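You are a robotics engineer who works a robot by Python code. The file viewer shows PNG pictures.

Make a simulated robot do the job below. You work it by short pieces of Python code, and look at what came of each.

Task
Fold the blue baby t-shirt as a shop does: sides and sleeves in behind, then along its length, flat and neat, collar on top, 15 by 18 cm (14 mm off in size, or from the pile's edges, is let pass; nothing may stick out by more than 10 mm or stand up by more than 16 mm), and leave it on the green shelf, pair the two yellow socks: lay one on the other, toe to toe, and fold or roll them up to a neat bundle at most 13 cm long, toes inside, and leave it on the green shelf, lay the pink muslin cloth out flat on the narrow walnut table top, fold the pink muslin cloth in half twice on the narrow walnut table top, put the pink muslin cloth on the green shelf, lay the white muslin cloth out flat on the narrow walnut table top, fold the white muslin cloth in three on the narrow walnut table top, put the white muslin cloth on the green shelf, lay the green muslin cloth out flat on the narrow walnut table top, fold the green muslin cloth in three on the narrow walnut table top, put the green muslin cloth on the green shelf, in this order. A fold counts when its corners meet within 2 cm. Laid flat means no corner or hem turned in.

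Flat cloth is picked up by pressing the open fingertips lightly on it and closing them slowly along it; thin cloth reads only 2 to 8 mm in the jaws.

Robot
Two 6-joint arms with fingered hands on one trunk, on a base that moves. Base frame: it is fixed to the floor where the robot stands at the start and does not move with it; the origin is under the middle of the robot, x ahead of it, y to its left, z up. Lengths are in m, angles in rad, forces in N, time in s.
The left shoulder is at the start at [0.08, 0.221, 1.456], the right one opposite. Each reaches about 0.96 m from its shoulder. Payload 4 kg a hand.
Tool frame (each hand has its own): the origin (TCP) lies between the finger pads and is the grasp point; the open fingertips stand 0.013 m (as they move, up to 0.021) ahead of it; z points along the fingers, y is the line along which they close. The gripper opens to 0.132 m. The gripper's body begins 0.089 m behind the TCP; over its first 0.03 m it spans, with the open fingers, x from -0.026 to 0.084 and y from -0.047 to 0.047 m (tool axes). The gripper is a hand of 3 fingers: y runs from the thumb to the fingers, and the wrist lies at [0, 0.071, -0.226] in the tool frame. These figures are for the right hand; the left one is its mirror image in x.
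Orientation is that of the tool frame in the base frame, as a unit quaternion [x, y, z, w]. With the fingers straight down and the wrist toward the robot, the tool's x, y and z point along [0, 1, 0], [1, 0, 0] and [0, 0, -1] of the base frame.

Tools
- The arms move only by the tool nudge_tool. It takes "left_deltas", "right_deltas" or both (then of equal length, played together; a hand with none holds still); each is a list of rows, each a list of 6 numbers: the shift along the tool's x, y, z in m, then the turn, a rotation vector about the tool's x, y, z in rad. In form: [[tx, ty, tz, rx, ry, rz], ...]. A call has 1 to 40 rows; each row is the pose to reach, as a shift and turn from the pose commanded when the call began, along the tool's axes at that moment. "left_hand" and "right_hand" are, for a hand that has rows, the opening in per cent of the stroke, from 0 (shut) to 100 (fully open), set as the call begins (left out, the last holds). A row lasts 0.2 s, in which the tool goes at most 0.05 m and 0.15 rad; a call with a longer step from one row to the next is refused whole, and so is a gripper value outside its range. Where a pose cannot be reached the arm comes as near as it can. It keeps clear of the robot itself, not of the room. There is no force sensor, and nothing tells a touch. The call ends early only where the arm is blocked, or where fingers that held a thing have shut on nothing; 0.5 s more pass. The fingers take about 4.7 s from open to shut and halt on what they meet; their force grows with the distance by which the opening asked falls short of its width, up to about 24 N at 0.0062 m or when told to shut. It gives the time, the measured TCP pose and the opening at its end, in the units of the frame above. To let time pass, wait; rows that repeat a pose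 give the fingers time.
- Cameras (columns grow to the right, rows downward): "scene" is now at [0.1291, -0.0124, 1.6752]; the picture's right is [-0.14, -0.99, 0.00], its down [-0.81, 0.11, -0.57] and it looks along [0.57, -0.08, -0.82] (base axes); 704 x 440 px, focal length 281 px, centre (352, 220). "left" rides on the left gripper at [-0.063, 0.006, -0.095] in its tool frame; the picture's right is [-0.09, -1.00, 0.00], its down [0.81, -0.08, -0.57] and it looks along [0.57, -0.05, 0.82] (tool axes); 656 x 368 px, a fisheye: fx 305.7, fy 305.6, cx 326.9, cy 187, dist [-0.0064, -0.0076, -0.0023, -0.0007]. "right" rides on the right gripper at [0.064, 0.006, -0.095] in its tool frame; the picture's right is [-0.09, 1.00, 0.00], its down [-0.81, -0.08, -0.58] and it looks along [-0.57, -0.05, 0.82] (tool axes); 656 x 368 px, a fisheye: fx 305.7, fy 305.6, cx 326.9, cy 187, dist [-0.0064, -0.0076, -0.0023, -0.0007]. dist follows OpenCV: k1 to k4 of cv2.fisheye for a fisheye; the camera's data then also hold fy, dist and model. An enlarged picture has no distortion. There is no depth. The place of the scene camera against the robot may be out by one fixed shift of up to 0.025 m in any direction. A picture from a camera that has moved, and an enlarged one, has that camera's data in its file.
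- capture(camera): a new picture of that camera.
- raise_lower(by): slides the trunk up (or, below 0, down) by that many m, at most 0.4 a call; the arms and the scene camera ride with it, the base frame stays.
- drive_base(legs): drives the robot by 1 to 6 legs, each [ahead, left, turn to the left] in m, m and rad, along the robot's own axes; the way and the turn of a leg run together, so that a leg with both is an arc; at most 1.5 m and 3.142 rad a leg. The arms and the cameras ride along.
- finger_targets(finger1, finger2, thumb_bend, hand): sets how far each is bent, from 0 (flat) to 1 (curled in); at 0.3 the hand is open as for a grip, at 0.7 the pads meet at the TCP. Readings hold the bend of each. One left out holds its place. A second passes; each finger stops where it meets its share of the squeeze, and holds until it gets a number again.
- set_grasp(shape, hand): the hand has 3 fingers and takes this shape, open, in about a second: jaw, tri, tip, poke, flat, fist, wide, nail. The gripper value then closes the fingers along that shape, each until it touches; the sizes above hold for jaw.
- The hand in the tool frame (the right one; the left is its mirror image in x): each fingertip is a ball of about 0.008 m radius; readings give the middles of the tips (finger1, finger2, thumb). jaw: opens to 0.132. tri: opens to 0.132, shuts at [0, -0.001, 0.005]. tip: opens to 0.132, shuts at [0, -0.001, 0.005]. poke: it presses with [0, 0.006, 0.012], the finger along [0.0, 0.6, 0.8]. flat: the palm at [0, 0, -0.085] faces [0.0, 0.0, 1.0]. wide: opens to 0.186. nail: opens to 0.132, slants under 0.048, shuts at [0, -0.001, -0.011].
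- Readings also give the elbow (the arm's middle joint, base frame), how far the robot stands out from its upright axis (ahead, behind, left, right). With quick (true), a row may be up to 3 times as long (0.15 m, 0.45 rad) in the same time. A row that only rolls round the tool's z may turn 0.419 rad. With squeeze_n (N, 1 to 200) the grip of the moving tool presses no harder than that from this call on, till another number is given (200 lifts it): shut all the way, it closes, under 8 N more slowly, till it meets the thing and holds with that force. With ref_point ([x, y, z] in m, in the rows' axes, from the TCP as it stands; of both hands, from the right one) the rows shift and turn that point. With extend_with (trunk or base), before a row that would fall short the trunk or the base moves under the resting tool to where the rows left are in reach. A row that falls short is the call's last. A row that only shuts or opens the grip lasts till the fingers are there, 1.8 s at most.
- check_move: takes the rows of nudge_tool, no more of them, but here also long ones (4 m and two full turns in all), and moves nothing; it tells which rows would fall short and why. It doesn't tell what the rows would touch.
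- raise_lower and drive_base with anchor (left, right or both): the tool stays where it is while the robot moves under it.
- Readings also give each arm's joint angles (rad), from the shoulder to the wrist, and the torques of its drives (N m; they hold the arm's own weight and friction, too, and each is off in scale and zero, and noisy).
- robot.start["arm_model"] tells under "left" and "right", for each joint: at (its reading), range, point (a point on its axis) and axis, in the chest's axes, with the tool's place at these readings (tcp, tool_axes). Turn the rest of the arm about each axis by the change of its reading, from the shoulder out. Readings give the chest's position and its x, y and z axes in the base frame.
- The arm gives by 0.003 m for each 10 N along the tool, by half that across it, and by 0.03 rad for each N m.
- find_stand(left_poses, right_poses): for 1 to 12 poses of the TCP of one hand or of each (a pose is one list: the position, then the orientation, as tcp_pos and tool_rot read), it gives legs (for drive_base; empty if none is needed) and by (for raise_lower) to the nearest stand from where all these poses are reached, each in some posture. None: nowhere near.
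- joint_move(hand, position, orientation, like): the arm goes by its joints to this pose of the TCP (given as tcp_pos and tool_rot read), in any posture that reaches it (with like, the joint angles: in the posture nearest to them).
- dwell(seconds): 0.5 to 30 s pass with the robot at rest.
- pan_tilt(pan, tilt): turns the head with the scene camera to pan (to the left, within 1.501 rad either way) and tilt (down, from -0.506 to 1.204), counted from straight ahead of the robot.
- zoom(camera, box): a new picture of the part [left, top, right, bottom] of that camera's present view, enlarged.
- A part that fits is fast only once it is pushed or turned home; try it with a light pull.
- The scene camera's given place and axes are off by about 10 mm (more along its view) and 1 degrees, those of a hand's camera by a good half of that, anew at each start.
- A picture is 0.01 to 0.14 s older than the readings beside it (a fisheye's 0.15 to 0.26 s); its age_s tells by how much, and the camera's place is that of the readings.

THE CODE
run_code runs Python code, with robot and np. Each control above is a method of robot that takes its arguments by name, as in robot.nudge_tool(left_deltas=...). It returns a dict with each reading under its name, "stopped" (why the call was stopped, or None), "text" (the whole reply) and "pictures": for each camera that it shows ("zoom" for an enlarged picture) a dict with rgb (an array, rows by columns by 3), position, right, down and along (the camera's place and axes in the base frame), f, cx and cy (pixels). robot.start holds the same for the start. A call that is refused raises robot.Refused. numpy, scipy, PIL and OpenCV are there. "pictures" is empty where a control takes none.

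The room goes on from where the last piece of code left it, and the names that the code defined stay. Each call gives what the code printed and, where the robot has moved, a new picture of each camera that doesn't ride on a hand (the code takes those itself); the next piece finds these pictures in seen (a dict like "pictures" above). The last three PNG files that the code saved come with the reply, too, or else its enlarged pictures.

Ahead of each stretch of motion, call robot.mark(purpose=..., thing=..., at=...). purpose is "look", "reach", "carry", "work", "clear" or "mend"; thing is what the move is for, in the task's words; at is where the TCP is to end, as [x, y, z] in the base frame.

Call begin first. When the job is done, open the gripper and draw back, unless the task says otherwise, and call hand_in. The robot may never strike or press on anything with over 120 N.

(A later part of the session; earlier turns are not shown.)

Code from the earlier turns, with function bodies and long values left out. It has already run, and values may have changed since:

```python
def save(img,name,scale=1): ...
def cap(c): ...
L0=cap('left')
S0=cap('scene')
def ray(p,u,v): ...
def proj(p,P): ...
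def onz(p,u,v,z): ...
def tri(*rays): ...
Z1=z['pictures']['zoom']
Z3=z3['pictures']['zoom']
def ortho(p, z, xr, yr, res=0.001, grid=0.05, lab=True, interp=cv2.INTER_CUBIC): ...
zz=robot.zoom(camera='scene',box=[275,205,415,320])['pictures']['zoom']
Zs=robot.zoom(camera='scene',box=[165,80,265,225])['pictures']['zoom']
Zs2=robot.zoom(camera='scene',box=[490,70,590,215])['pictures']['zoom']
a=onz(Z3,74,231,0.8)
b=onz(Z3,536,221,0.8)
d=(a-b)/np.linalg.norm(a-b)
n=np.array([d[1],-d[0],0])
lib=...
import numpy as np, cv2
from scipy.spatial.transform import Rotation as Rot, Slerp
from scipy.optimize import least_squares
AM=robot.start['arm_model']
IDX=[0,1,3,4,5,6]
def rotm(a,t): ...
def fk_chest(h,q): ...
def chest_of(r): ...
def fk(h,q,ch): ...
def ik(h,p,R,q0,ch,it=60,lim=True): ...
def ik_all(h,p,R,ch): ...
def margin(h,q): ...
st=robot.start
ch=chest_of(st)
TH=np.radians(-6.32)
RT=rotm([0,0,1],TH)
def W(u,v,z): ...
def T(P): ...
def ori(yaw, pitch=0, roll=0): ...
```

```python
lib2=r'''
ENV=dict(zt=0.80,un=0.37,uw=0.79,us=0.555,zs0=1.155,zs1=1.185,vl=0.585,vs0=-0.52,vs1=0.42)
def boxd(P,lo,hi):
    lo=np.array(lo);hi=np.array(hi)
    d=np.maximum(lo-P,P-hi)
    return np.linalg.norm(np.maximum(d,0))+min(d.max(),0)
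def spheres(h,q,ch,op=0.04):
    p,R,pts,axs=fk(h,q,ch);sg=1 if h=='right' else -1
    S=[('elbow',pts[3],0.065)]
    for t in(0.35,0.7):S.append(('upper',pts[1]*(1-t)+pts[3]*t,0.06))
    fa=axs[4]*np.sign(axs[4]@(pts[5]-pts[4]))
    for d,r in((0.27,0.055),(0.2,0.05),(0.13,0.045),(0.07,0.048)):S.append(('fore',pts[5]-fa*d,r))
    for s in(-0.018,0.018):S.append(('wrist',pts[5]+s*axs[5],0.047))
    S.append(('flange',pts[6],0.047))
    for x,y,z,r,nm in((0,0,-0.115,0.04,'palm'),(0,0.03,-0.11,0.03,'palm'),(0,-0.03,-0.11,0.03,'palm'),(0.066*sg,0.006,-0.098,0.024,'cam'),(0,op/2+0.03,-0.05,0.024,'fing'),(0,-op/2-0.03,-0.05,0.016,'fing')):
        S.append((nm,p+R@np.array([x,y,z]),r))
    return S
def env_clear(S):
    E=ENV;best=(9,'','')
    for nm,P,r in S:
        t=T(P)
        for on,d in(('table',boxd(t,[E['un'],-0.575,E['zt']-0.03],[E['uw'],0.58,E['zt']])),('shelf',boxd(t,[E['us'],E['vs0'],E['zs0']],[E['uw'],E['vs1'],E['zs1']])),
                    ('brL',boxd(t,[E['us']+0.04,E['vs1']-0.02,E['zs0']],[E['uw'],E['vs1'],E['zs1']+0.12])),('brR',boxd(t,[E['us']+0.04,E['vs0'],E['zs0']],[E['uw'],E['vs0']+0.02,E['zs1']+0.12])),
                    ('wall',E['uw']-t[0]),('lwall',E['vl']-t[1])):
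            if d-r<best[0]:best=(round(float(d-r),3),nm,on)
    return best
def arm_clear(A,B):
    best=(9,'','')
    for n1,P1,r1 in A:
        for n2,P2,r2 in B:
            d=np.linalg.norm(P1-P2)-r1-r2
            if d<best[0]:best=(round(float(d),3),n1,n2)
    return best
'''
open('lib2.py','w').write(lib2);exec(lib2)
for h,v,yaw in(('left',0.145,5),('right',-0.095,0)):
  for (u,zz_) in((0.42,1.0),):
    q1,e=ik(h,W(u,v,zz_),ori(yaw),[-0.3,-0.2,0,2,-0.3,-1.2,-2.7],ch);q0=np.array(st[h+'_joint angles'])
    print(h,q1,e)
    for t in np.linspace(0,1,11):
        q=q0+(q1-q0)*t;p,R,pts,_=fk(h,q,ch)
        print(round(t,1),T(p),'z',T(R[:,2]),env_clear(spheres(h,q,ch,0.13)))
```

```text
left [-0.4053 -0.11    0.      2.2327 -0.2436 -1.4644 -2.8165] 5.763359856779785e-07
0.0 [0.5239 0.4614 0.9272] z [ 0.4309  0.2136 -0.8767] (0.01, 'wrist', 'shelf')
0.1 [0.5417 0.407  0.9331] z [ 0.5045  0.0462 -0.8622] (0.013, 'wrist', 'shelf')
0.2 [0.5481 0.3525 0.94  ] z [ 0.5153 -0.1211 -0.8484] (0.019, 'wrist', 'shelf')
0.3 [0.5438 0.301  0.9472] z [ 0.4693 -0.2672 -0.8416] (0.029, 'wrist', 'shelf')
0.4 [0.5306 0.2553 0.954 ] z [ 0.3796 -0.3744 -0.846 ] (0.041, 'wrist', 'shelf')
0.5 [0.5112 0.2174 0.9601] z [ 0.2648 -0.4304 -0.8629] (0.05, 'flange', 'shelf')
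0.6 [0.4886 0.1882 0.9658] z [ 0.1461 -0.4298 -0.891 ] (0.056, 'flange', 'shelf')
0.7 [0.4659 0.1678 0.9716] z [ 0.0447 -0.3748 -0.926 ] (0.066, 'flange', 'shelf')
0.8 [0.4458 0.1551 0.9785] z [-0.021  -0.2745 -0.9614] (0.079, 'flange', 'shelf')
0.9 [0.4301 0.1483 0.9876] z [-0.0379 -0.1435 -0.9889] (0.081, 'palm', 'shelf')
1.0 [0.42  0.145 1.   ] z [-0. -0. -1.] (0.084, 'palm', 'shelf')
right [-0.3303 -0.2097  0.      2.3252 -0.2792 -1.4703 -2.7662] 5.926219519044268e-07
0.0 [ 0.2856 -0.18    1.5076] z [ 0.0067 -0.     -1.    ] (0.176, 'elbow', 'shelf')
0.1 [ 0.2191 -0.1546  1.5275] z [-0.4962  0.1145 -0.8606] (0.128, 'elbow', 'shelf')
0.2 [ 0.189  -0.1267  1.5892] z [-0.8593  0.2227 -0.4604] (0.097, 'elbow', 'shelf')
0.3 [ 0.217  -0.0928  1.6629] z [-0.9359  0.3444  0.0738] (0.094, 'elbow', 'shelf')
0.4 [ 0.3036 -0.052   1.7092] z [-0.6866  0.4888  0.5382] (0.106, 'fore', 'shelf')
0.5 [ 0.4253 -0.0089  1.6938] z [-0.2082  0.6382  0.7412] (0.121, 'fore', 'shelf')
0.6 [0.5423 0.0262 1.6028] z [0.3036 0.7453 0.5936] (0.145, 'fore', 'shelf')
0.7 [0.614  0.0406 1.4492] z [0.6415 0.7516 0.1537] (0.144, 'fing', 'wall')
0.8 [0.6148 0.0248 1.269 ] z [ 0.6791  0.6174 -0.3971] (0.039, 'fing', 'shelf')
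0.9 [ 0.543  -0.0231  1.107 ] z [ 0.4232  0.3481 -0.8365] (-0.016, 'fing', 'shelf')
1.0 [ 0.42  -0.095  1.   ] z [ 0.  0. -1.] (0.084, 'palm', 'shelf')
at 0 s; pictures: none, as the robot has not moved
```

```python
lib3=r'''
from scipy.interpolate import PchipInterpolator, CubicSpline
H=('left','right')
LAST={'r':robot.start}
CMD={}
LOG=[]
def meas(h,r=None):
    r=r or LAST['r'];return np.array(r[h+'_tcp_pos'],float),Rot.from_quat(r[h+'_tool_rot']).as_matrix()
def sync(hs=H):
    for h in hs:CMD[h]=meas(h)
def upd(r):
    if 'left_tcp_pos' in r and 'left_joint angles' in r:
        LAST['r']=r;LOG.append({k:v for k,v in r.items() if k not in('pictures','text')})
    return r
def qnow(h): return np.array(LAST['r'][h+'_joint angles'],float)
def chnow(): return chest_of(LAST['r'])
def status():
    r=LAST['r']
    for h in H:
        p,R=meas(h);c,Rc=CMD[h]
        print(h,'uvz',T(p),'err mm',np.round(T(p-c)*1000,1),'rot err',round(float(np.linalg.norm(Rot.from_matrix(Rc.T@R).as_rotvec())),3),'w',r[h+'_grip_width'],'q',np.round(qnow(h)[IDX],2))
    print('clock',r['clock'],'chest z',r['chest position'][2],'stopped',r['stopped'])
def rows_of(h,poses):
    p0,R0=CMD[h]
    return [np.r_[R0.T@(p-p0),Rot.from_matrix(R0.T@R).as_rotvec()].tolist() for p,R in poses]
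def dense(h,wps,n=200,smooth=True,start=None):
    # wps: list of (p,R); returns function of s in [0,len(wps)]
    pts=[start or CMD[h]]+list(wps);s=np.arange(len(pts))
    P=np.array([p for p,R in pts]);Rs=Slerp(s,Rot.from_matrix([R for p,R in pts]))
    return s,P,Rs
def plan(wl=None,wr=None,v=0.18,w=0.6,smooth=True,ease=True,nmin=1):
    # both lists have the same number of waypoints; chord-length timing shared by the hands
    D={h:dense(h,wp) for h,wp in(('left',wl),('right',wr)) if wp}
    n=len(next(iter(D.values()))[0])
    seg=np.zeros(n-1)
    for h,(s,P,Rs) in D.items():
        Rk=Rs(s)
        seg=np.maximum(seg,np.linalg.norm(np.diff(P,axis=0),axis=1)/v)
        seg=np.maximum(seg,(Rk[:-1].inv()*Rk[1:]).magnitude()/w)
    seg=np.maximum(seg,1e-3);t=np.r_[0,np.cumsum(seg)]
    N=max(nmin,int(np.ceil(t[-1]/0.2))+(2 if ease and t[-1]>0.25 else 0))
    while True:
        x=np.arange(1,N+1)/N
        if ease and N>3:
            a=min(0.4,2.0/N)
            f=np.where(x<a,x*x/(2*a),np.where(x>1-a,1-a-(1-x)**2/(2*a),x-a/2))/(1-a)
        else:f=x
        tt=np.clip(f*t[-1],0,t[-1]);out={};ok=True
        for h,(s,P,Rs) in D.items():
            PP=PchipInterpolator(t,P)(tt) if(smooth and n>2) else np.array([np.interp(tt,t,P[:,k]) for k in range(3)]).T
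            RR=Rs(np.interp(tt,t,s))
            out[h]=list(zip(PP,RR.as_matrix()))
            A=np.vstack([P[0],PP]);B=Rot.from_matrix(np.concatenate([[CMD[h][1]],RR.as_matrix()]))
            if np.linalg.norm(np.diff(A,axis=0),axis=1).max()>0.048 or (B[:-1].inv()*B[1:]).magnitude().max()>0.145:ok=False
        if ok:return out
        N+=1
def check(pl,op=0.05,verbose=False,ch=None,q=None):
    ch=ch or chnow();q=dict(q) if q else {h:qnow(h) for h in H};N=len(next(iter(pl.values())))
    res=dict(ik=0,mar=(9,),env=(9,),arm=(9,),jump=0)
    for i in range(N):
        S={}
        for h in H:
            if h in pl:
                qn,e=ik(h,*pl[h][i],q[h],ch);res['jump']=max(res['jump'],round(float(np.abs(qn-q[h]).max()),2));q[h]=qn;res['ik']=max(res['ik'],round(float(e),4))
                m=round(float(margin(h,q[h])),2)
                if m<res['mar'][0]:res['mar']=(m,h,i,np.round(q[h][IDX],2).tolist())
            S[h]=spheres(h,q[h],ch,op)
            if h in pl:
                c=env_clear(S[h])
                if c[0]<res['env'][0]:res['env']=c+(h,i)
        c=arm_clear(S['left'],S['right'])
        if c[0]<res['arm'][0]:res['arm']=c+(i,)
        if verbose:print(i,[np.round(q[h][IDX],2) for h in pl],c)
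    res['N']=N;res['qend']=q
    return res
def show(res): print({k:v for k,v in res.items() if k!='qend'},{h:np.round(q[IDX],2).tolist() for h,q in res['qend'].items()})
def pct(w): return float(np.clip(w/0.132*100,0,100))
def run(pl,lh=None,rh=None,**kw):
    N=len(next(iter(pl.values())));i=0
    while i<N:
        a={}
        for h in pl:a[h+'_deltas']=rows_of(h,pl[h][i:i+40])
        if i==0:
            if lh is not None:a['left_hand']=pct(lh)
            if rh is not None:a['right_hand']=pct(rh)
        r=upd(robot.nudge_tool(**a,**kw))
        if r['stopped']:
            print('STOPPED',r['stopped']);sync(tuple(pl));return r
        for h in pl:CMD[h]=pl[h][min(i+40,N)-1]
        for h in pl:
            if np.linalg.norm(meas(h)[0]-CMD[h][0])>0.012:print('FAR FROM AIM',h,T(meas(h)[0]-CMD[h][0]),r['text'][:400]);return r
        i+=40
    return r
def go(wl=None,wr=None,lh=None,rh=None,v=0.18,w=0.6,smooth=True,ease=True,nmin=1,minenv=0.004,minarm=0.0,op=0.05,**kw):
    pl=plan(wl,wr,v,w,smooth,ease,nmin);res=check(pl,op)
    if res['ik']>0.002 or res['env'][0]<minenv or res['arm'][0]<minarm:
        show(res);raise RuntimeError('plan check failed')
    return run(pl,lh,rh,**kw)
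def P_(u,v,z,yaw=0,pitch=0,roll=0): return (W(u,v,z),ori(yaw,pitch,roll))
'''
open('lib3.py','w').write(lib3);exec(lib3);sync()
def sm(x,a,b):
    x=np.clip((x-a)/(b-a),0,1);return x*x*(3-2*x)
ch=chnow()
qL1,e=ik('left',*P_(0.41,0.15,1.0,5),[-0.3,-0.2,0,2,-0.3,-1.2,-2.7],ch)
qR1,e2=ik('right',*P_(0.41,-0.10,1.0,-8),[-0.3,-0.2,0,2,2.7,1.4,0.5],ch);print(qL1,e,qR1,e2)
qR0=qnow('right');qL0=qnow('left')
for t in np.linspace(0,1,15):
    f=np.array([t,sm(t,-0.1,0.95),0,t,sm(t,-0.15,0.8),sm(t,0.6,1),t]);f[1]=(f[1]-sm(0,-0.1,0.95))/(1-sm(0,-0.1,0.95));f[4]=(f[4]-sm(0,-0.15,0.8))/(1-sm(0,-0.15,0.8))
    q=qR0+(qR1-qR0)*f;p,R,pts,_=fk('right',q,ch)
    print(round(t,2),T(p),'z',T(R[:,2]),'wr',T(pts[5]),env_clear(spheres('right',q,ch,0.13)))
```

```text
[-0.399  -0.1396  0.      2.2614 -0.2398 -1.4623 -2.8216] 5.374256600149176e-07 [-0.3619 -0.2269  0.      2.3401  2.7628  1.5154  0.5153] 1.083605807447732e-06
0.0 [ 0.2856 -0.18    1.5076] z [ 0.0067 -0.     -1.    ] wr [ 0.3544 -0.1722  1.7338] (0.176, 'elbow', 'shelf')
0.07 [ 0.2973 -0.2119  1.4943] z [-0.028  -0.1239 -0.9919] wr [ 0.3712 -0.1633  1.7136] (0.152, 'elbow', 'shelf')
0.14 [ 0.3231 -0.247   1.4782] z [-0.044  -0.261  -0.9643] wr [ 0.393  -0.1526  1.6835] (0.123, 'elbow', 'shelf')
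0.21 [ 0.3644 -0.276   1.4567] z [-0.025  -0.3809 -0.9243] wr [ 0.4158 -0.1406  1.6436] (0.099, 'elbow', 'shelf')
0.29 [ 0.4162 -0.2897  1.4233] z [ 0.025  -0.453  -0.8911] wr [ 0.4355 -0.1282  1.595 ] (0.093, 'elbow', 'shelf')
0.36 [ 0.4668 -0.2831  1.3728] z [ 0.0793 -0.4604 -0.8841] wr [ 0.4487 -0.1165  1.5397] (0.106, 'fore', 'shelf')
0.43 [ 0.5011 -0.2579  1.3054] z [ 0.1013 -0.4078 -0.9075] wr [ 0.4533 -0.1066  1.4807] (0.12, 'fore', 'shelf')
0.5 [ 0.5083 -0.2219  1.2286] z [ 0.0654 -0.3185 -0.9456] wr [ 0.4484 -0.0994  1.4218] (0.102, 'fing', 'shelf')
0.57 [ 0.4871 -0.1852  1.1541] z [-0.0277 -0.223  -0.9744] wr [ 0.4351 -0.0953  1.3666] (0.012, 'fing', 'shelf')
0.64 [ 0.4487 -0.1562  1.0925] z [-0.1386 -0.1476 -0.9793] wr [ 0.4156 -0.0941  1.3183] (0.008, 'fing', 'shelf')
0.71 [ 0.4177 -0.1372  1.0476] z [-0.1884 -0.0994 -0.977 ] wr [ 0.3932 -0.0949  1.279 ] (0.058, 'palm', 'shelf')
0.79 [ 0.4006 -0.1272  1.0173] z [-0.1741 -0.0715 -0.9821] wr [ 0.3716 -0.0964  1.25  ] (0.082, 'palm', 'shelf')
0.86 [ 0.398  -0.1229  1.0007] z [-0.1129 -0.0604 -0.9918] wr [ 0.3542 -0.097   1.2317] (0.095, 'palm', 'shelf')
0.93 [ 0.404  -0.1129  0.9963] z [-0.0432 -0.0329 -0.9985] wr [ 0.3438 -0.095   1.2244] (0.097, 'palm', 'shelf')
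1.0 [ 0.41 -0.1   1.  ] z [ 0.  0. -1.] wr [ 0.3399 -0.0901  1.2257] (0.094, 'palm', 'shelf')
at 0 s; pictures: none, as the robot has not moved
```

```python
def joint_wps(h,qs,ch):
    # FK waypoints, with the model's small offset at the start faded out
    p0,R0,_,_=fk(h,qs[0],ch);dp=CMD[h][0]-p0;out=[]
    for i,q in enumerate(qs[1:]):
        p,R,_,_=fk(h,q,ch);out.append((p+dp*(1-(i+1)/(len(qs)-1)),R))
    return out
ts=np.linspace(0,1,25);qsR=[];qsL=[]
for t in ts:
    f=np.array([t,sm(t,-0.1,0.95),0,t,sm(t,-0.15,0.8),sm(t,0.55,1),t]);f[1]=(f[1]-sm(0,-0.1,0.95))/(1-sm(0,-0.1,0.95));f[4]=(f[4]-sm(0,-0.15,0.8))/(1-sm(0,-0.15,0.8))
    q=qR0+(qR1-qR0)*f;q[3]+=0.17*np.sin(np.pi*t);q[5]-=0.07*np.sin(np.pi*t)**0.5 if 0<t<1 else 0;qsR.append(q)
    q=qL0+(qL1-qL0)*t;q[1]-=0.08*np.sin(np.pi*t);qsL.append(q)
pl=plan(joint_wps('left',qsL,ch),joint_wps('right',qsR,ch),v=0.2,w=0.62)
res=check(pl,0.1);show(res)
print(check({'right':pl['right']},0.1)['env'])
r=robot.check_move(left_deltas=rows_of('left',pl['left']),right_deltas=rows_of('right',pl['right']));print(r['text'])
```

```text
{'ik': 0, 'mar': (0.01, 'left', 0, [0.29, 0.26, 1.57, -0.24, -1.99, -0.34]), 'env': (0.005, 'fing', 'shelf', 'right', 23), 'arm': (0.106, 'wrist', 'wrist', 33), 'jump': 0.12, 'N': 34} {'left': [-0.4, -0.14, 2.26, -0.24, -1.46, -2.82], 'right': [-0.36, -0.23, 2.34, 2.76, 1.52, 0.52]}
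(0.005, 'fing', 'shelf', 'right', 23)
left hand would fall short: row 34 (row 34: joint 5 at its end (1 is at the shoulder); short by 0.003 m and 4.677 rad; another posture of the arm reaches the last pose; with extend_with the robot looks for a place from which the rows are in reach)
left fingertips at the last pose, as now bent (base frame): [[0.349, 0.117, 0.996], [0.349, 0.093, 0.996], [0.498, 0.102, 0.997]]
right fingertips at the last pose, as now bent (base frame): [[0.321, -0.139, 0.995], [0.327, -0.116, 0.995], [0.468, -0.164, 0.997]]
at 0 s; pictures: scene
```

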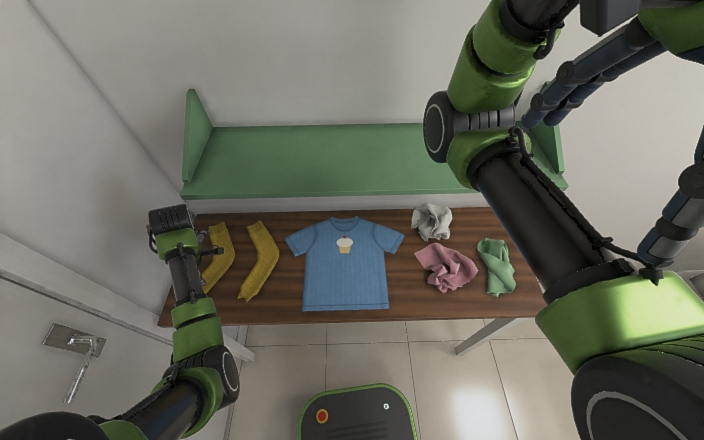

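```python
lib4=r'''
def rows_of(h,poses):
    p0,R0=CMD[h];out=[];prev=np.zeros(3)
    for p,R in poses:
        rv=Rot.from_matrix(R0.T@R).as_rotvec();a=np.linalg.norm(rv)
        if a>1.5:
            alt=rv*(a-2*np.pi)/a
            if np.linalg.norm(alt-prev)<np.linalg.norm(rv-prev):rv=alt
        prev=rv;out.append(np.r_[R0.T@(p-p0),rv].tolist())
    return out
'''
open('lib4.py','w').write(lib4);exec(lib4)
wr=joint_wps('right',qsR,ch);wl=joint_wps('left',qsL,ch)
wr2=[]
for (p,R),t in zip(wr,ts[1:]):
    b=np.exp(-((t-0.6)/0.2)**2)*(1-sm(t,0.85,1))
    wr2.append((p+W(-0.012*b,0,0),RT@rotm([0,1,0],0.0*b)@RT.T@R))
qsR2=[]
for t in ts:
    f=np.array([t,sm(t,-0.1,0.85),0,t,sm(t,-0.15,0.85),sm(t,0.7,1),t]);f[1]=(f[1]-sm(0,-0.1,0.85))/(1-sm(0,-0.1,0.85));f[4]=(f[4]-sm(0,-0.15,0.85))/(1-sm(0,-0.15,0.85))
    q=qR0+(qR1-qR0)*f;q[3]+=0.15*np.sin(np.pi*t);q[5]-=0.04*np.sin(np.pi*t)**0.5 if 0<t<1 else 0;qsR2.append(q)
wr2=joint_wps('right',qsR2,ch)
for p,R in wr2[::2]:print(T(p),T(R[:,2]))
pl=plan(wl,wr2,v=0.2,w=0.62)
res=check(pl,0.1);show(res)
print(check({'right':pl['right']},0.1)['env'])
r=robot.check_move(left_deltas=rows_of('left',pl['left']),right_deltas=rows_of('right',pl['right']));print(r['text'])
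```

```text
[ 0.2894 -0.1959  1.4951] [-0.0188 -0.0661 -0.9976]
[ 0.3041 -0.2359  1.468 ] [-0.0485 -0.2207 -0.9741]
[ 0.3364 -0.2745  1.4373] [-0.0429 -0.3736 -0.9266]
[ 0.3825 -0.2983  1.3971] [ 0.0062 -0.4777 -0.8785]
[ 0.429  -0.298   1.3393] [ 0.0697 -0.5007 -0.8628]
[ 0.4567 -0.2744  1.2631] [ 0.0945 -0.4439 -0.8911]
[ 0.452  -0.2373  1.1794] [ 0.0429 -0.3399 -0.9395]
[ 0.4174 -0.1996  1.1049] [-0.0769 -0.2305 -0.97  ]
[ 0.3702 -0.1699  1.0513] [-0.2176 -0.1457 -0.9651]
[ 0.3555 -0.1474  1.0199] [-0.2324 -0.0917 -0.9683]
[ 0.3843 -0.1261  1.0093] [-0.1045 -0.0483 -0.9933]
[ 0.4104 -0.1061  1.0053] [ 0.0034 -0.0083 -1.    ]
{'ik': 0, 'mar': (0.01, 'left', 0, [0.29, 0.26, 1.57, -0.24, -1.99, -0.34]), 'env': (0.009, 'wrist', 'shelf', 'left', 0), 'arm': (0.106, 'wrist', 'wrist', 33), 'jump': 0.11, 'N': 34} {'left': [-0.4, -0.14, 2.26, -0.24, -1.46, -2.82], 'right': [-0.36, -0.23, 2.34, 2.76, 1.52, 0.52]}
(0.04, 'fing', 'shelf', 'right', 21)
every row is in reach
left fingertips at the last pose, as now bent (base frame): [[0.349, 0.117, 0.996], [0.349, 0.093, 0.996], [0.498, 0.102, 0.997]]
right fingertips at the last pose, as now bent (base frame): [[0.321, -0.139, 0.995], [0.327, -0.116, 0.995], [0.468, -0.164, 0.997]]
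at 0 s; pictures: scene
```

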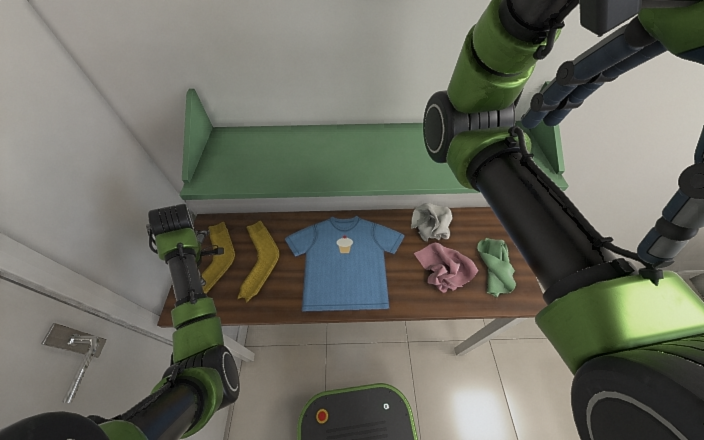

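```python
robot.mark(purpose='reach',thing='blue baby t-shirt (hem corners)',at=W(0.41,0.15,1.0).tolist())
r=run(pl,lh=0.05,rh=0.05);status();print(r['left_fingertips'],r['right_fingertips'],r['left_bend'])
L1=cap('left');R1=cap('right');S1=cap('scene');rd1=dict(LAST['r'])
save(L1['rgb'],'L.png',2);save(R1['rgb'],'R.png',2)
```

```text
left uvz [0.409  0.1493 1.0006] err mm [-1.  -0.7  0.6] rot err 0.003 w 0.0498 q [-0.4  -0.14  2.27 -0.24 -1.47 -2.82]
right uvz [ 0.4096 -0.1011  1.0003] err mm [-0.4 -1.1  0.3] rot err 0.004 w 0.0493 q [-0.36 -0.23  2.35  2.76  1.52  0.52]
clock 8.1 chest z 1.4554 stopped None
[[-0.0117, 0.0323, 0.005], [0.0115, 0.0317, 0.0047], [-0.0005, -0.0337, 0.0042]] [[0.0116, 0.0327, 0.0052], [-0.0117, 0.0333, 0.0054], [0.0, -0.0348, 0.0035]] [0.55, 0.55, 0.55]
at 8 s; pictures: scene, L.png, R.png
```

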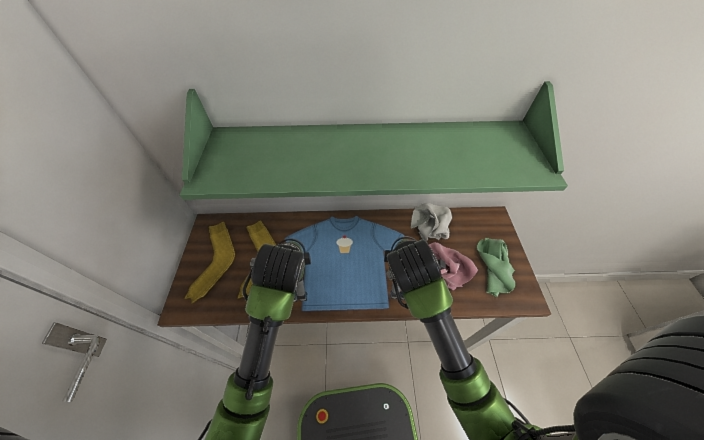

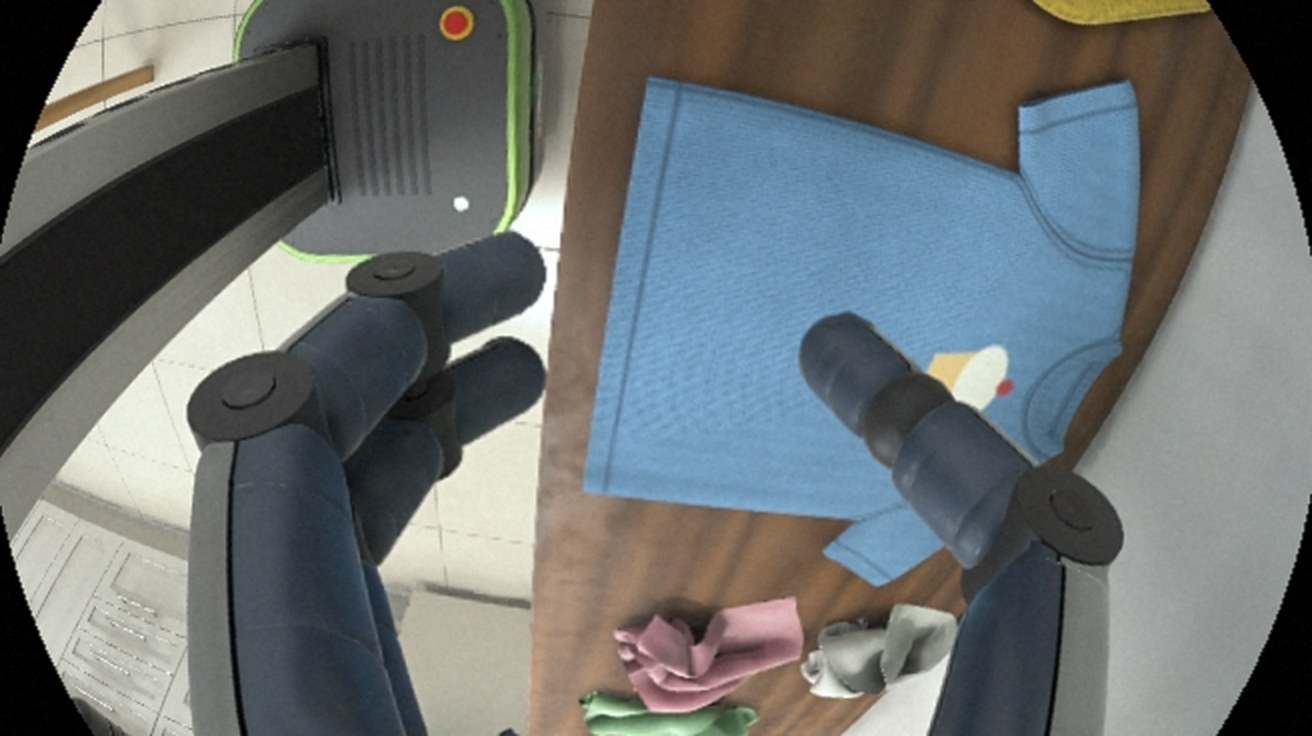

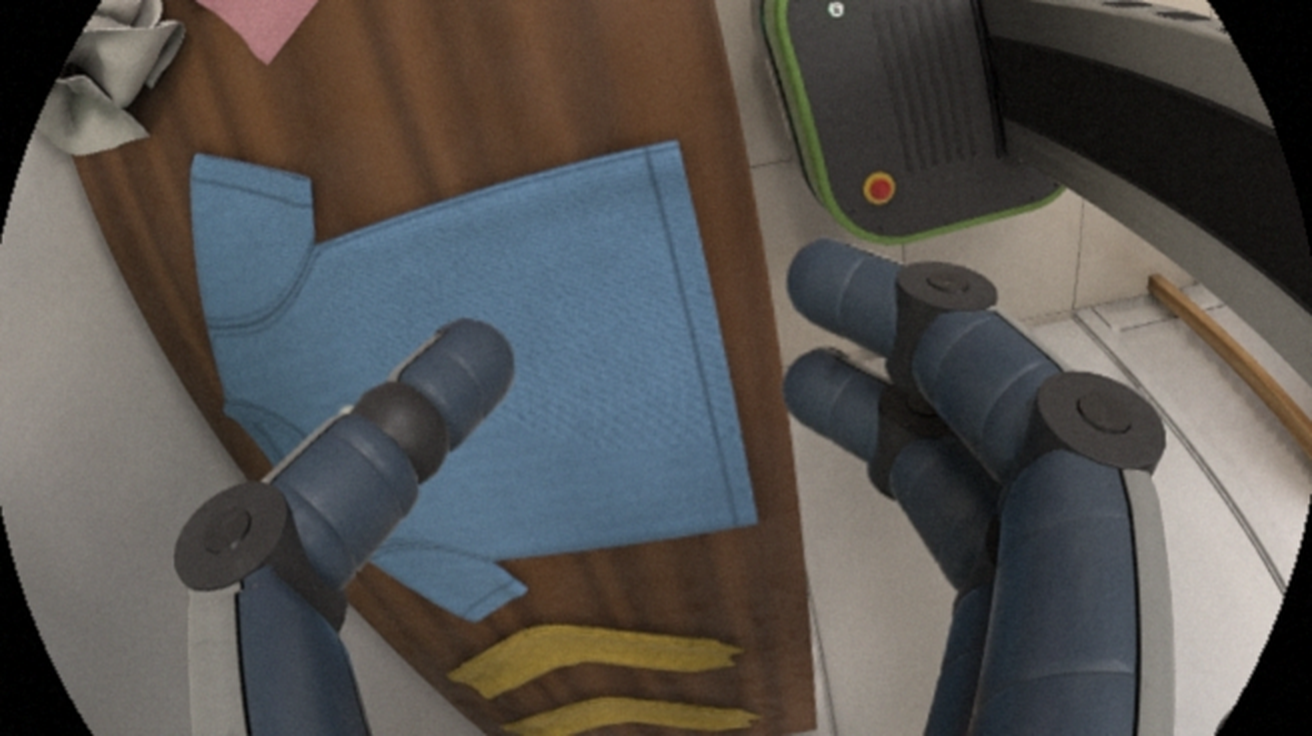

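```python
lib5=r'''
CAL={'left':np.zeros(6),'right':np.zeros(6),'scene':np.zeros(6)}
def corr(p,c,x=None):
    x=CAL[c] if x is None else x
    A=np.array([p['right'],p['down'],p['along']]).T;U_,_,V_=np.linalg.svd(A);A=U_@V_
    B=A@Rot.from_rotvec(x[3:]).as_matrix();q=dict(p)
    q['position']=np.array(p['position'])+A@x[:3];q['right'],q['down'],q['along']=B.T
    return q
'''
open('lib5.py','w').write(lib5);exec(lib5)
OBS=[]
def add(p,c,sc,d,sig=0.7):
    for k,uv in d.items():OBS.append((p,c,k,np.array(uv,float)/sc,sig))
add(L1,'left',2,dict(hl=(648,78),hr=(585,491),al=(1019,175),cll=(1019,106),clu=(1131,80),ar=(853,520),crl=(823,551),cru=(877,587),ch=(1005,387),pink=(796,597)))
add(R1,'right',2,dict(hr=(678,141),hl=(757,523),ar=(315,244),crl=(310,179),cru=(196,153),al=(497,561),cll=(528,591),clu=(476,623),pink=(267,65),tnl=(817,729),s2toeL=(739,668),s2toeR=(742,651)))
add(zz,'scene',2,dict(hl=(374,812),hr=(1043,792),al=(405,361),cll=(326,394),clu=(242,262),ar=(1001,347),crl=(1084,375),cru=(1162,237),ch=(701,244),pink=(1232,372)),1.5)
add(Z1,'scene',1,dict(tfl=(129,91),s1a=(201,113),s1b=(160,126),s2toeL=(238,321),s2toeR=(262,332),tnl=(22,393)),1.2)
add(L0,'left',2,dict(tfl=(368,231),s1a=(391,79),s1b=(421,181),s2toeL=(1160,50)))
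add(L1,'left',2,dict(estop=(456,22),btn=(461,204)));add(R1,'right',2,dict(estop=(879,188),btn=(836,9)));add(S0,'scene',2,dict(estop=(644,832),btn=(772,813)))
FIX=[]
def tips(h,r):
    p,R=meas(h,r);return [p+R@np.array(t) for t in r[h+'_fingertips']]
tl=tips('left',rd1);tr=tips('right',rd1)
print(proj(L1,np.array(tl))*2,proj(R1,np.array(tr))*2)
FIX+=[(L1,'left',tl[0],(504,273)),(L1,'left',tl[1],(510,373)),(L1,'left',tl[2],(843,357)),(R1,'right',tr[0],(829,280)),(R1,'right',tr[1],(821,386)),(R1,'right',tr[2],(470,363))]
flat=['hl','hr','al','cll','clu','ar','crl','cru','ch']
def ba(verbose=True):
    names=sorted({o[2] for o in OBS});X0=[]
    for n in names:X0.append(tri(*[ray(corr(p,c),*uv) for p,c,k,uv,s in OBS if k==n])[0])
    cs=['left','right','scene']
    def f(x):
        C={c:x[6*i:6*i+6] for i,c in enumerate(cs)};zt=x[18];X=dict(zip(names,x[19:].reshape(-1,3)));r=[]
        for p,c,k,uv,s in OBS:r+=list((proj(corr(p,c,C[c]),X[k])-uv)/s)
        for p,c,P,uv in FIX:r+=list((proj(corr(p,c,C[c]),P)-np.array(uv)/2)/2.0)
        for c in cs:r+=list(C[c][:3]/(0.018 if c=='scene' else 0.004))+list(C[c][3:]/(0.012 if c=='scene' else 0.007))
        for k in flat:r.append((X[k][2]-zt-0.002)/0.0007)
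        for k in('tfl','tnl'):r.append((X[k][2]-zt)/0.001)
        return np.array(r)
    s=least_squares(f,np.r_[CAL['left'],CAL['right'],CAL['scene'],0.8,np.ravel(X0)],loss='soft_l1',x_scale=0.01)
    for i,c in enumerate(cs):CAL[c]=s.x[6*i:6*i+6]
    cov=np.linalg.inv(s.jac.T@s.jac)
    X=dict(zip(names,s.x[19:].reshape(-1,3)))
    print(CAL,'zt',s.x[18],'+-',np.sqrt(cov[18,18]),'rms',np.sqrt(np.mean(s.fun**2)))
    for n in names:print(n,T(X[n]),[np.round(proj(corr(p,c),X[k])-uv,1).tolist() for p,c,k,uv,s_ in OBS if k==n])
    print([np.round(proj(corr(p,c),P)*2-uv,1).tolist() for p,c,P,uv in FIX])
    return X,s.x[18]
X,zt=ba()
```

```text
[[481.3973 283.5507]
 [490.6033 384.9113]
 [816.6227 362.5834]] [[824.3212 277.0998]
 [820.7227 377.3101]
 [482.8253 361.6345]]
{'left': array([-0.0036,  0.0019, -0.0007, -0.0007, -0.0052,  0.0016]), 'right': array([ 0.0008, -0.0003,  0.0053,  0.0087,  0.0013, -0.0009]), 'scene': array([-0.0209, -0.0022, -0.0025, -0.0031, -0.0065, -0.0004])} zt 0.8037438458414534 +- 0.0016199810208134605 rms 0.6284154117616295
al [0.6025 0.1758 0.8057] [[-0.2, -0.2], [-1.3, 0.8], [0.8, 1.4]]
ar [ 0.6033 -0.0969  0.8056] [[1.7, 0.9], [0.5, 0.1], [0.6, 0.8]]
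btn [ 0.1591 -0.1162  0.2559] [[-0.1, -0.2], [0.0, -0.0], [0.2, -0.2]]
ch [0.6625 0.0408 0.8057] [[0.1, 0.1], [-0.1, 0.4]]
cll [0.588  0.2121 0.8059] [[0.2, 0.1], [0.2, -1.5], [-1.0, -0.2]]
clu [0.6594 0.2578 0.8059] [[-0.6, -0.1], [-0.4, -0.1], [-0.6, -0.8]]
crl [ 0.5892 -0.1327  0.8058] [[-0.1, -0.1], [0.0, -0.1], [-0.2, -0.5]]
cru [ 0.6601 -0.1779  0.8058] [[0.1, -0.1], [-0.2, 0.0], [0.1, 0.8]]
estop [0.1314 0.1534 0.2551] [[0.1, 0.1], [-0.0, 0.1], [0.0, 0.1]]
hl [0.3984 0.1739 0.8056] [[0.5, 0.0], [0.9, 0.4], [1.2, 0.4]]
hr [ 0.3998 -0.095   0.8058] [[-0.5, -0.0], [-0.4, -0.0], [-0.5, 0.3]]
pink [ 0.5913 -0.2015  0.8027] [[-0.2, -0.1], [0.1, 0.0], [0.2, -1.2]]
s1a [0.74   0.4928 0.8071] [[0.5, 0.1], [-0.0, 0.1]]
s1b [0.7152 0.5429 0.8132] [[-1.3, 0.3], [-0.1, -0.3]]
s2toeL [0.4415 0.3798 0.8093] [[-0.9, -0.4], [-0.2, -0.4], [0.2, 0.1]]
s2toeR [0.4317 0.3506 0.8072] [[0.8, -0.4], [-0.2, -3.1]]
tfl [0.7832 0.6071 0.8037] [[0.1, 0.2], [-0.1, 0.1]]
tnl [0.367  0.606  0.8036] [[0.2, 0.2], [0.1, -0.1]]
[[0.1, 0.6], [1.4, 2.7], [-7.2, -4.2], [-1.7, -0.5], [2.1, -1.7], [0.7, 4.7]]
at 8 s; pictures: none, as the robot has not moved
```

```python
lib6=r'''
def cam(c):
    p=corr(robot.capture(camera=c)['pictures'][c],c);return p
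def zoomc(c,box):
    return corr(robot.zoom(camera=c,box=[float(b) for b in box])['pictures']['zoom'],c)
def ortho(p,z,ur,vr,res=0.0005,grid=0.05,marks=(),alpha=0.25):
    us=np.arange(ur[1],ur[0],-res)-res/2;vs=np.arange(vr[1],vr[0],-res)-res/2
    U,V=np.meshgrid(us,vs,indexing='ij');P=np.stack([U,V,np.full_like(U,z)],-1)@RT.T
    uv=(proj(p,P)-0.5).astype(np.float32);uv[((P-p['position'])@p['along'])<=0]=-10
    im=cv2.remap(np.ascontiguousarray(p['rgb']),uv[...,0],uv[...,1],cv2.INTER_CUBIC)
    return deco(im,ur,vr,res,grid,marks,alpha)
def deco(im,ur,vr,res,grid,marks=(),alpha=0.25):
    if grid:
        ov=im.copy();gu=np.arange(np.ceil(ur[0]/grid-1e-6)*grid,ur[1],grid);gv=np.arange(np.ceil(vr[0]/grid-1e-6)*grid,vr[1],grid)
        for g in gu:r=int(round((ur[1]-g)/res));cv2.line(ov,(0,r),(im.shape[1],r),(255,255,255),1)
        for g in gv:c=int(round((vr[1]-g)/res));cv2.line(ov,(c,0),(c,im.shape[0]),(255,255,255),1)
        im=cv2.addWeighted(im,1-alpha,ov,alpha,0)
        for g in gu:r=int(round((ur[1]-g)/res));cv2.putText(im,'%.2f'%g,(2,r-2),cv2.FONT_HERSHEY_SIMPLEX,0.42,(255,255,0),1)
        for g in gv:c=int(round((vr[1]-g)/res));cv2.putText(im,'%.2f'%g,(c-15,12),cv2.FONT_HERSHEY_SIMPLEX,0.42,(255,255,0),1)
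    for m in marks:cv2.drawMarker(im,(int(round((vr[1]-m[1])/res)),int(round((ur[1]-m[0])/res))),(255,0,0),cv2.MARKER_CROSS,10,1)
    return im
def top(ur,vr,z=None,res=0.0005,name='top.png',marks=(),grid=0.05,c='scene'):
    z=ENV['zt']+0.002 if z is None else z
    p=cam(c);uv=proj(p,np.array([W(u,v,z) for u in ur for v in vr]));h_,w_=p['rgb'].shape[:2]
    lo=np.maximum(uv.min(0)-2,0);hi=np.minimum(uv.max(0)+2,[w_,h_])
    zp=zoomc(c,[int(lo[0]),int(lo[1]),int(np.ceil(hi[0])),int(np.ceil(hi[1]))])
    im=ortho(zp,z,ur,vr,res,grid,marks)
    if name:save(im,name)
    return zp
def hands(name='hands.png',sc=1.0):
    a=cam('left');b=cam('right');save(np.hstack([a['rgb'],b['rgb']]),name,sc);return a,b
def trunk(by,**k):
    r=upd(robot.raise_lower(by=by,**k));sync();return r
def tipinfo():
    r=LAST['r']
    for h in H:
        p,R=meas(h);print(h,'tips uvz',[np.round(T(p+R@np.array(t)),4).tolist() for t in r[h+'_fingertips']],'bend',r[h+'_bend'],'tq',r[h+'_joint torques'])
'''
open('lib6.py','w').write(lib6);exec(lib6)
ENV.update(zt=0.804,un=0.367,uw=0.785,vl=0.61,vs0=-0.49,vs1=0.45)
robot.mark(purpose='reach',thing='blue baby t-shirt (hem corners)',at=W(0.428,0.154,0.817).tolist())
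trunk(-0.10)
r=go([P_(0.427,0.154,0.845,3)],[P_(0.428,-0.075,0.845,-4)],lh=0.036,rh=0.036,v=0.12);status();tipinfo()
L2=robot.capture(camera='left')['pictures']['left'];R2=robot.capture(camera='right')['pictures']['right'];rd2=dict(LAST['r'])
save(L2['rgb'],'L.png',2);save(R2['rgb'],'R.png',2)
for nm,p,c in(('L',L2,'left'),('R',R2,'right')):
    print(nm,{k:np.round(proj(corr(p,c),X[k])*2,0).tolist() for k in flat+['estop','btn']})
```

```text
left uvz [0.4261 0.1535 0.8441] err mm [-0.9 -0.5 -0.9] rot err 0.004 w 0.0355 q [-0.36 -0.16  2.11 -0.2  -1.28 -2.84]
right uvz [ 0.4271 -0.0754  0.8442] err mm [-0.9 -0.4 -0.8] rot err 0.005 w 0.0354 q [-0.4  -0.22  2.16  2.77  1.35  0.55]
clock 11.3 chest z 1.3557 stopped None
left tips uvz [[0.4, 0.165, 0.8388], [0.4004, 0.1398, 0.8394], [0.4519, 0.1547, 0.8394]] bend [0.59, 0.59, 0.59] tq [0.76, 5.88, -0.32, 8.74, -0.24, 0.55, -0.08]
right tips uvz [[0.4005, -0.0852, 0.8395], [0.4012, -0.0616, 0.8399], [0.4545, -0.078, 0.8402]] bend [0.59, 0.59, 0.59] tq [-0.95, 6.11, -0.6, 8.58, -0.32, -0.45, -0.16]
L {'hl': [561.0, 172.0], 'hr': [545.0, 700.0], 'al': [1190.0, 305.0], 'cll': [1209.0, 199.0], 'clu': [1323.0, 152.0], 'ar': [897.0, 707.0], 'crl': [853.0, 732.0], 'cru': [915.0, 747.0], 'ch': [1107.0, 564.0], 'estop': [402.0, 38.0], 'btn': [422.0, 251.0]}
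R {'hl': [786.0, 710.0], 'hr': [760.0, 176.0], 'al': [427.0, 723.0], 'cll': [472.0, 747.0], 'clu': [409.0, 762.0], 'ar': [118.0, 322.0], 'crl': [97.0, 216.0], 'cru': [-18.0, 170.0], 'ch': [213.0, 585.0], 'estop': [916.0, 220.0], 'btn': [887.0, 3.0]}
at 11 s; pictures: scene, L.png, R.png
```

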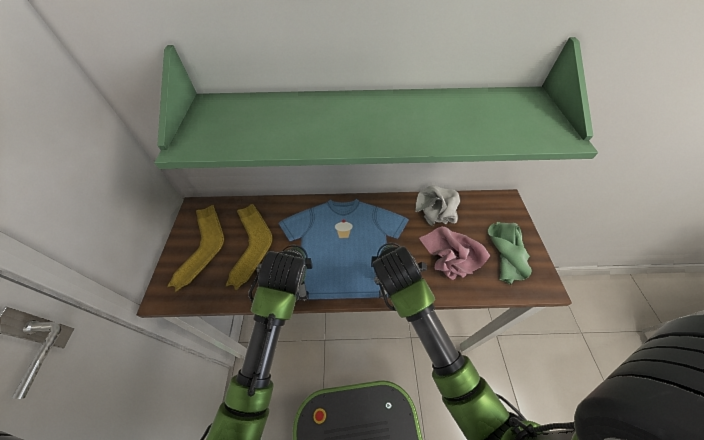

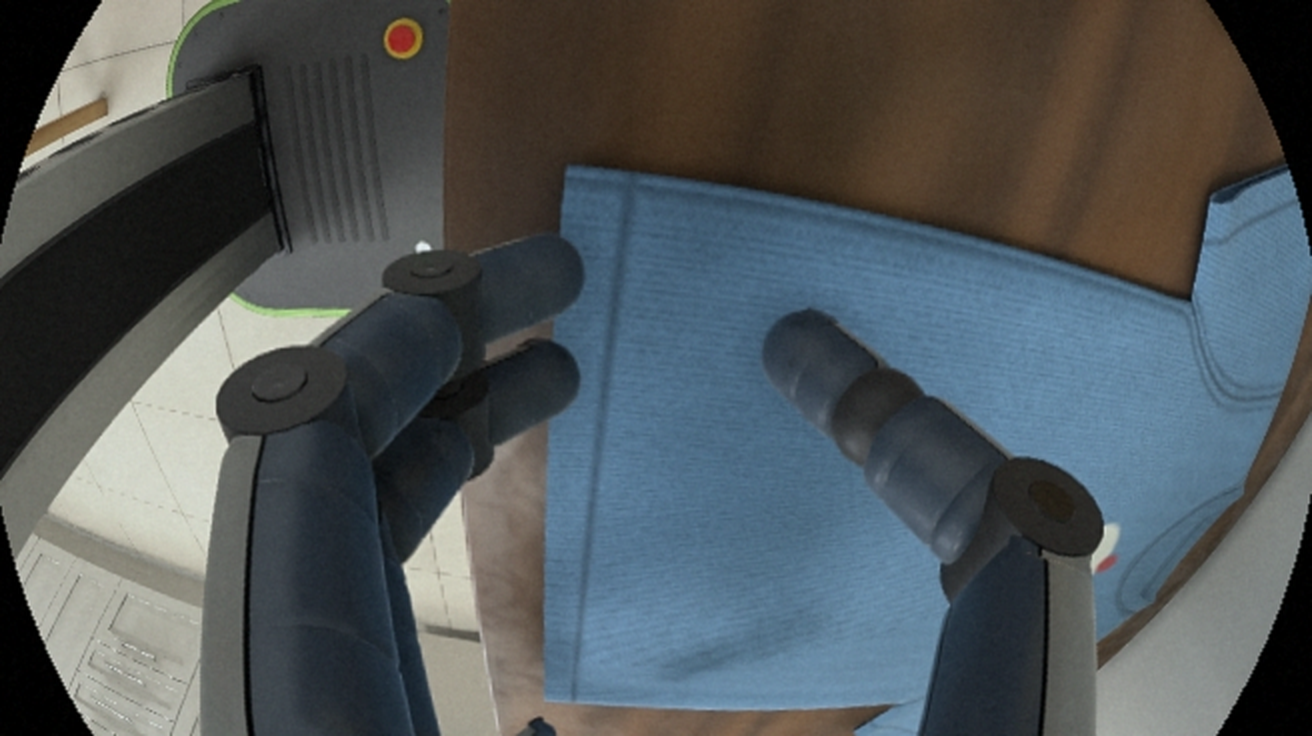

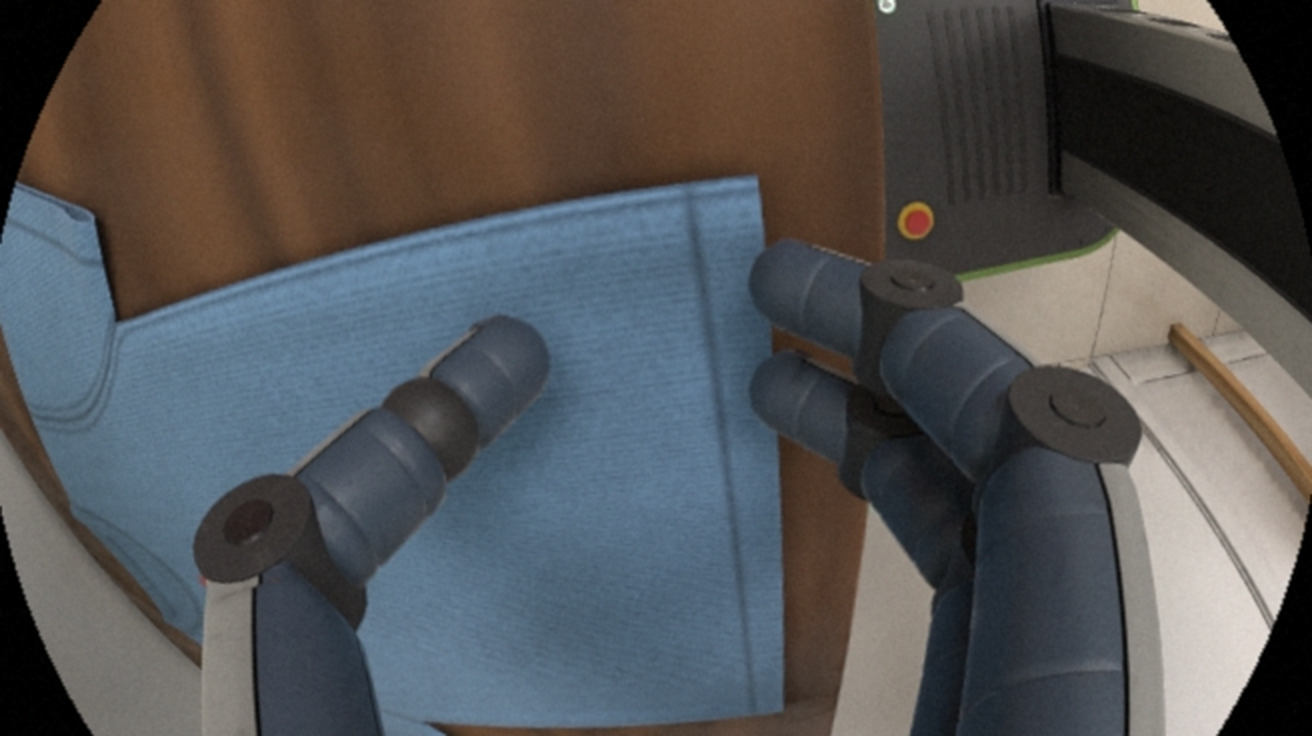

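```python
add(L2,'left',2,dict(hl=(566,166),hr=(545,700),al=(1191,301),cll=(1210,196),estop=(403,38),btn=(422,247)))
add(R2,'right',2,dict(hr=(758,175),hl=(783,712),ar=(116,323),crl=(94,214),estop=(915,221)))
X,zt=ba()
sync()
r=go([P_(0.429,0.154,0.8185,3)],[P_(0.429,-0.075,0.8185,-4)],v=0.06);status();tipinfo()
r=go([P_(0.429,0.154,0.816,3)],[P_(0.429,-0.075,0.816,-4)],v=0.06);status();tipinfo()
```

```text
{'left': array([-0.0043,  0.0024,  0.0002,  0.0029, -0.0018,  0.0014]), 'right': array([ 0.0012, -0.0004,  0.007 ,  0.0085, -0.0001, -0.0028]), 'scene': array([-0.0216, -0.0027, -0.0007, -0.0039, -0.0066, -0.0007])} zt 0.8028865805552777 +- 0.0009749385392408664 rms 0.6512575406386499
al [0.6031 0.1769 0.8047] [[-0.1, -0.8], [-1.5, 0.9], [0.4, 1.3], [-0.1, 0.3]]
ar [ 0.604  -0.0958  0.8049] [[1.9, 1.0], [0.2, 0.2], [0.4, 0.5], [0.3, -0.2]]
btn [ 0.1586 -0.1152  0.246 ] [[-0.2, -0.8], [0.0, 0.0], [-0.0, 0.1], [0.3, 0.6]]
ch [0.663  0.0414 0.8049] [[0.1, 0.0], [0.1, 0.2]]
cll [0.5885 0.2131 0.8052] [[0.3, -0.3], [-0.0, -1.3], [-1.3, -0.4], [-0.3, 0.1]]
clu [0.6598 0.2585 0.8051] [[-0.9, -0.2], [-0.6, -0.2], [-0.7, -0.9]]
crl [ 0.5898 -0.1323  0.8049] [[-0.2, 0.1], [-0.3, -0.5], [0.3, -0.6], [0.4, 0.4]]
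cru [ 0.6606 -0.1768  0.8049] [[0.1, 0.0], [-0.2, 0.0], [-0.1, 0.8]]
estop [0.1325 0.155  0.2507] [[0.4, 0.1], [-0.1, 0.2], [-0.1, -0.1], [-0.2, -0.1], [0.3, -0.3]]
hl [0.3992 0.1747 0.8047] [[1.2, -0.6], [0.6, 0.8], [1.0, 0.2], [0.0, 0.3], [0.5, -0.3]]
hr [ 0.4003 -0.0943  0.8048] [[-0.7, 0.1], [-0.6, -0.1], [-0.3, 0.5], [-0.0, 0.0], [0.0, 0.1]]
pink [ 0.5921 -0.2006  0.8013] [[-0.2, -0.1], [0.1, 0.0], [0.1, -1.2]]
s1a [0.7398 0.4929 0.8065] [[0.5, 0.1], [-0.0, 0.1]]
s1b [0.7156 0.5434 0.8119] [[-1.2, 0.3], [-0.1, -0.3]]
s2toeL [0.4415 0.3799 0.8086] [[-0.8, -0.2], [-0.0, -0.0], [0.1, 0.1]]
s2toeR [0.4318 0.3512 0.8059] [[0.8, -0.4], [-0.2, -2.7]]
tfl [0.7828 0.6071 0.8027] [[0.3, 0.4], [-0.2, 0.1]]
tnl [0.3672 0.6062 0.8027] [[0.1, 0.4], [0.2, 0.1]]
[[0.3, -0.9], [1.3, 2.3], [-4.9, -4.8], [-0.1, -1.5], [3.4, -1.0], [-3.0, 4.5]]
left uvz [0.4294 0.1538 0.8185] err mm [ 0.4 -0.2  0. ] rot err 0.004 w 0.0355 q [-0.36 -0.17  2.04 -0.21 -1.2  -2.83]
right uvz [ 0.4292 -0.0748  0.8185] err mm [0.2 0.2 0. ] rot err 0.007 w 0.0352 q [-0.39 -0.23  2.09  2.77  1.27  0.57]
clock 12.8 chest z 1.3557 stopped None
left tips uvz [[0.4034, 0.1652, 0.8131], [0.4037, 0.14, 0.8137], [0.4552, 0.1549, 0.814]] bend [0.59, 0.59, 0.59] tq [0.68, 5.59, -0.24, 8.58, -0.25, 0.63, -0.07]
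right tips uvz [[0.4027, -0.0848, 0.8138], [0.4032, -0.0612, 0.8142], [0.4566, -0.0771, 0.8145]] bend [0.59, 0.59, 0.59] tq [-1.04, 5.48, -0.38, 8.46, -0.52, -0.42, -0.1]
left uvz [0.4291 0.1539 0.8168] err mm [ 0.1 -0.1  0.8] rot err 0.004 w 0.0355 q [-0.36 -0.17  2.04 -0.21 -1.19 -2.83]
right uvz [ 0.429  -0.0747  0.8171] err mm [0.  0.3 1.1] rot err 0.007 w 0.0354 q [-0.39 -0.23  2.09  2.77  1.27  0.57]
clock 13.5 chest z 1.3558 stopped None
left tips uvz [[0.4031, 0.1653, 0.8114], [0.4034, 0.1401, 0.812], [0.4549, 0.155, 0.8123]] bend [0.59, 0.59, 0.59] tq [1.15, 6.17, -0.34, 8.26, -0.18, 0.57, -0.1]
right tips uvz [[0.4025, -0.0848, 0.8124], [0.403, -0.0611, 0.8128], [0.4564, -0.077, 0.8131]] bend [0.59, 0.59, 0.59] tq [-0.67, 5.13, 0.23, 7.29, -0.03, -0.25, -0.15]
at 13 s; pictures: scene
```

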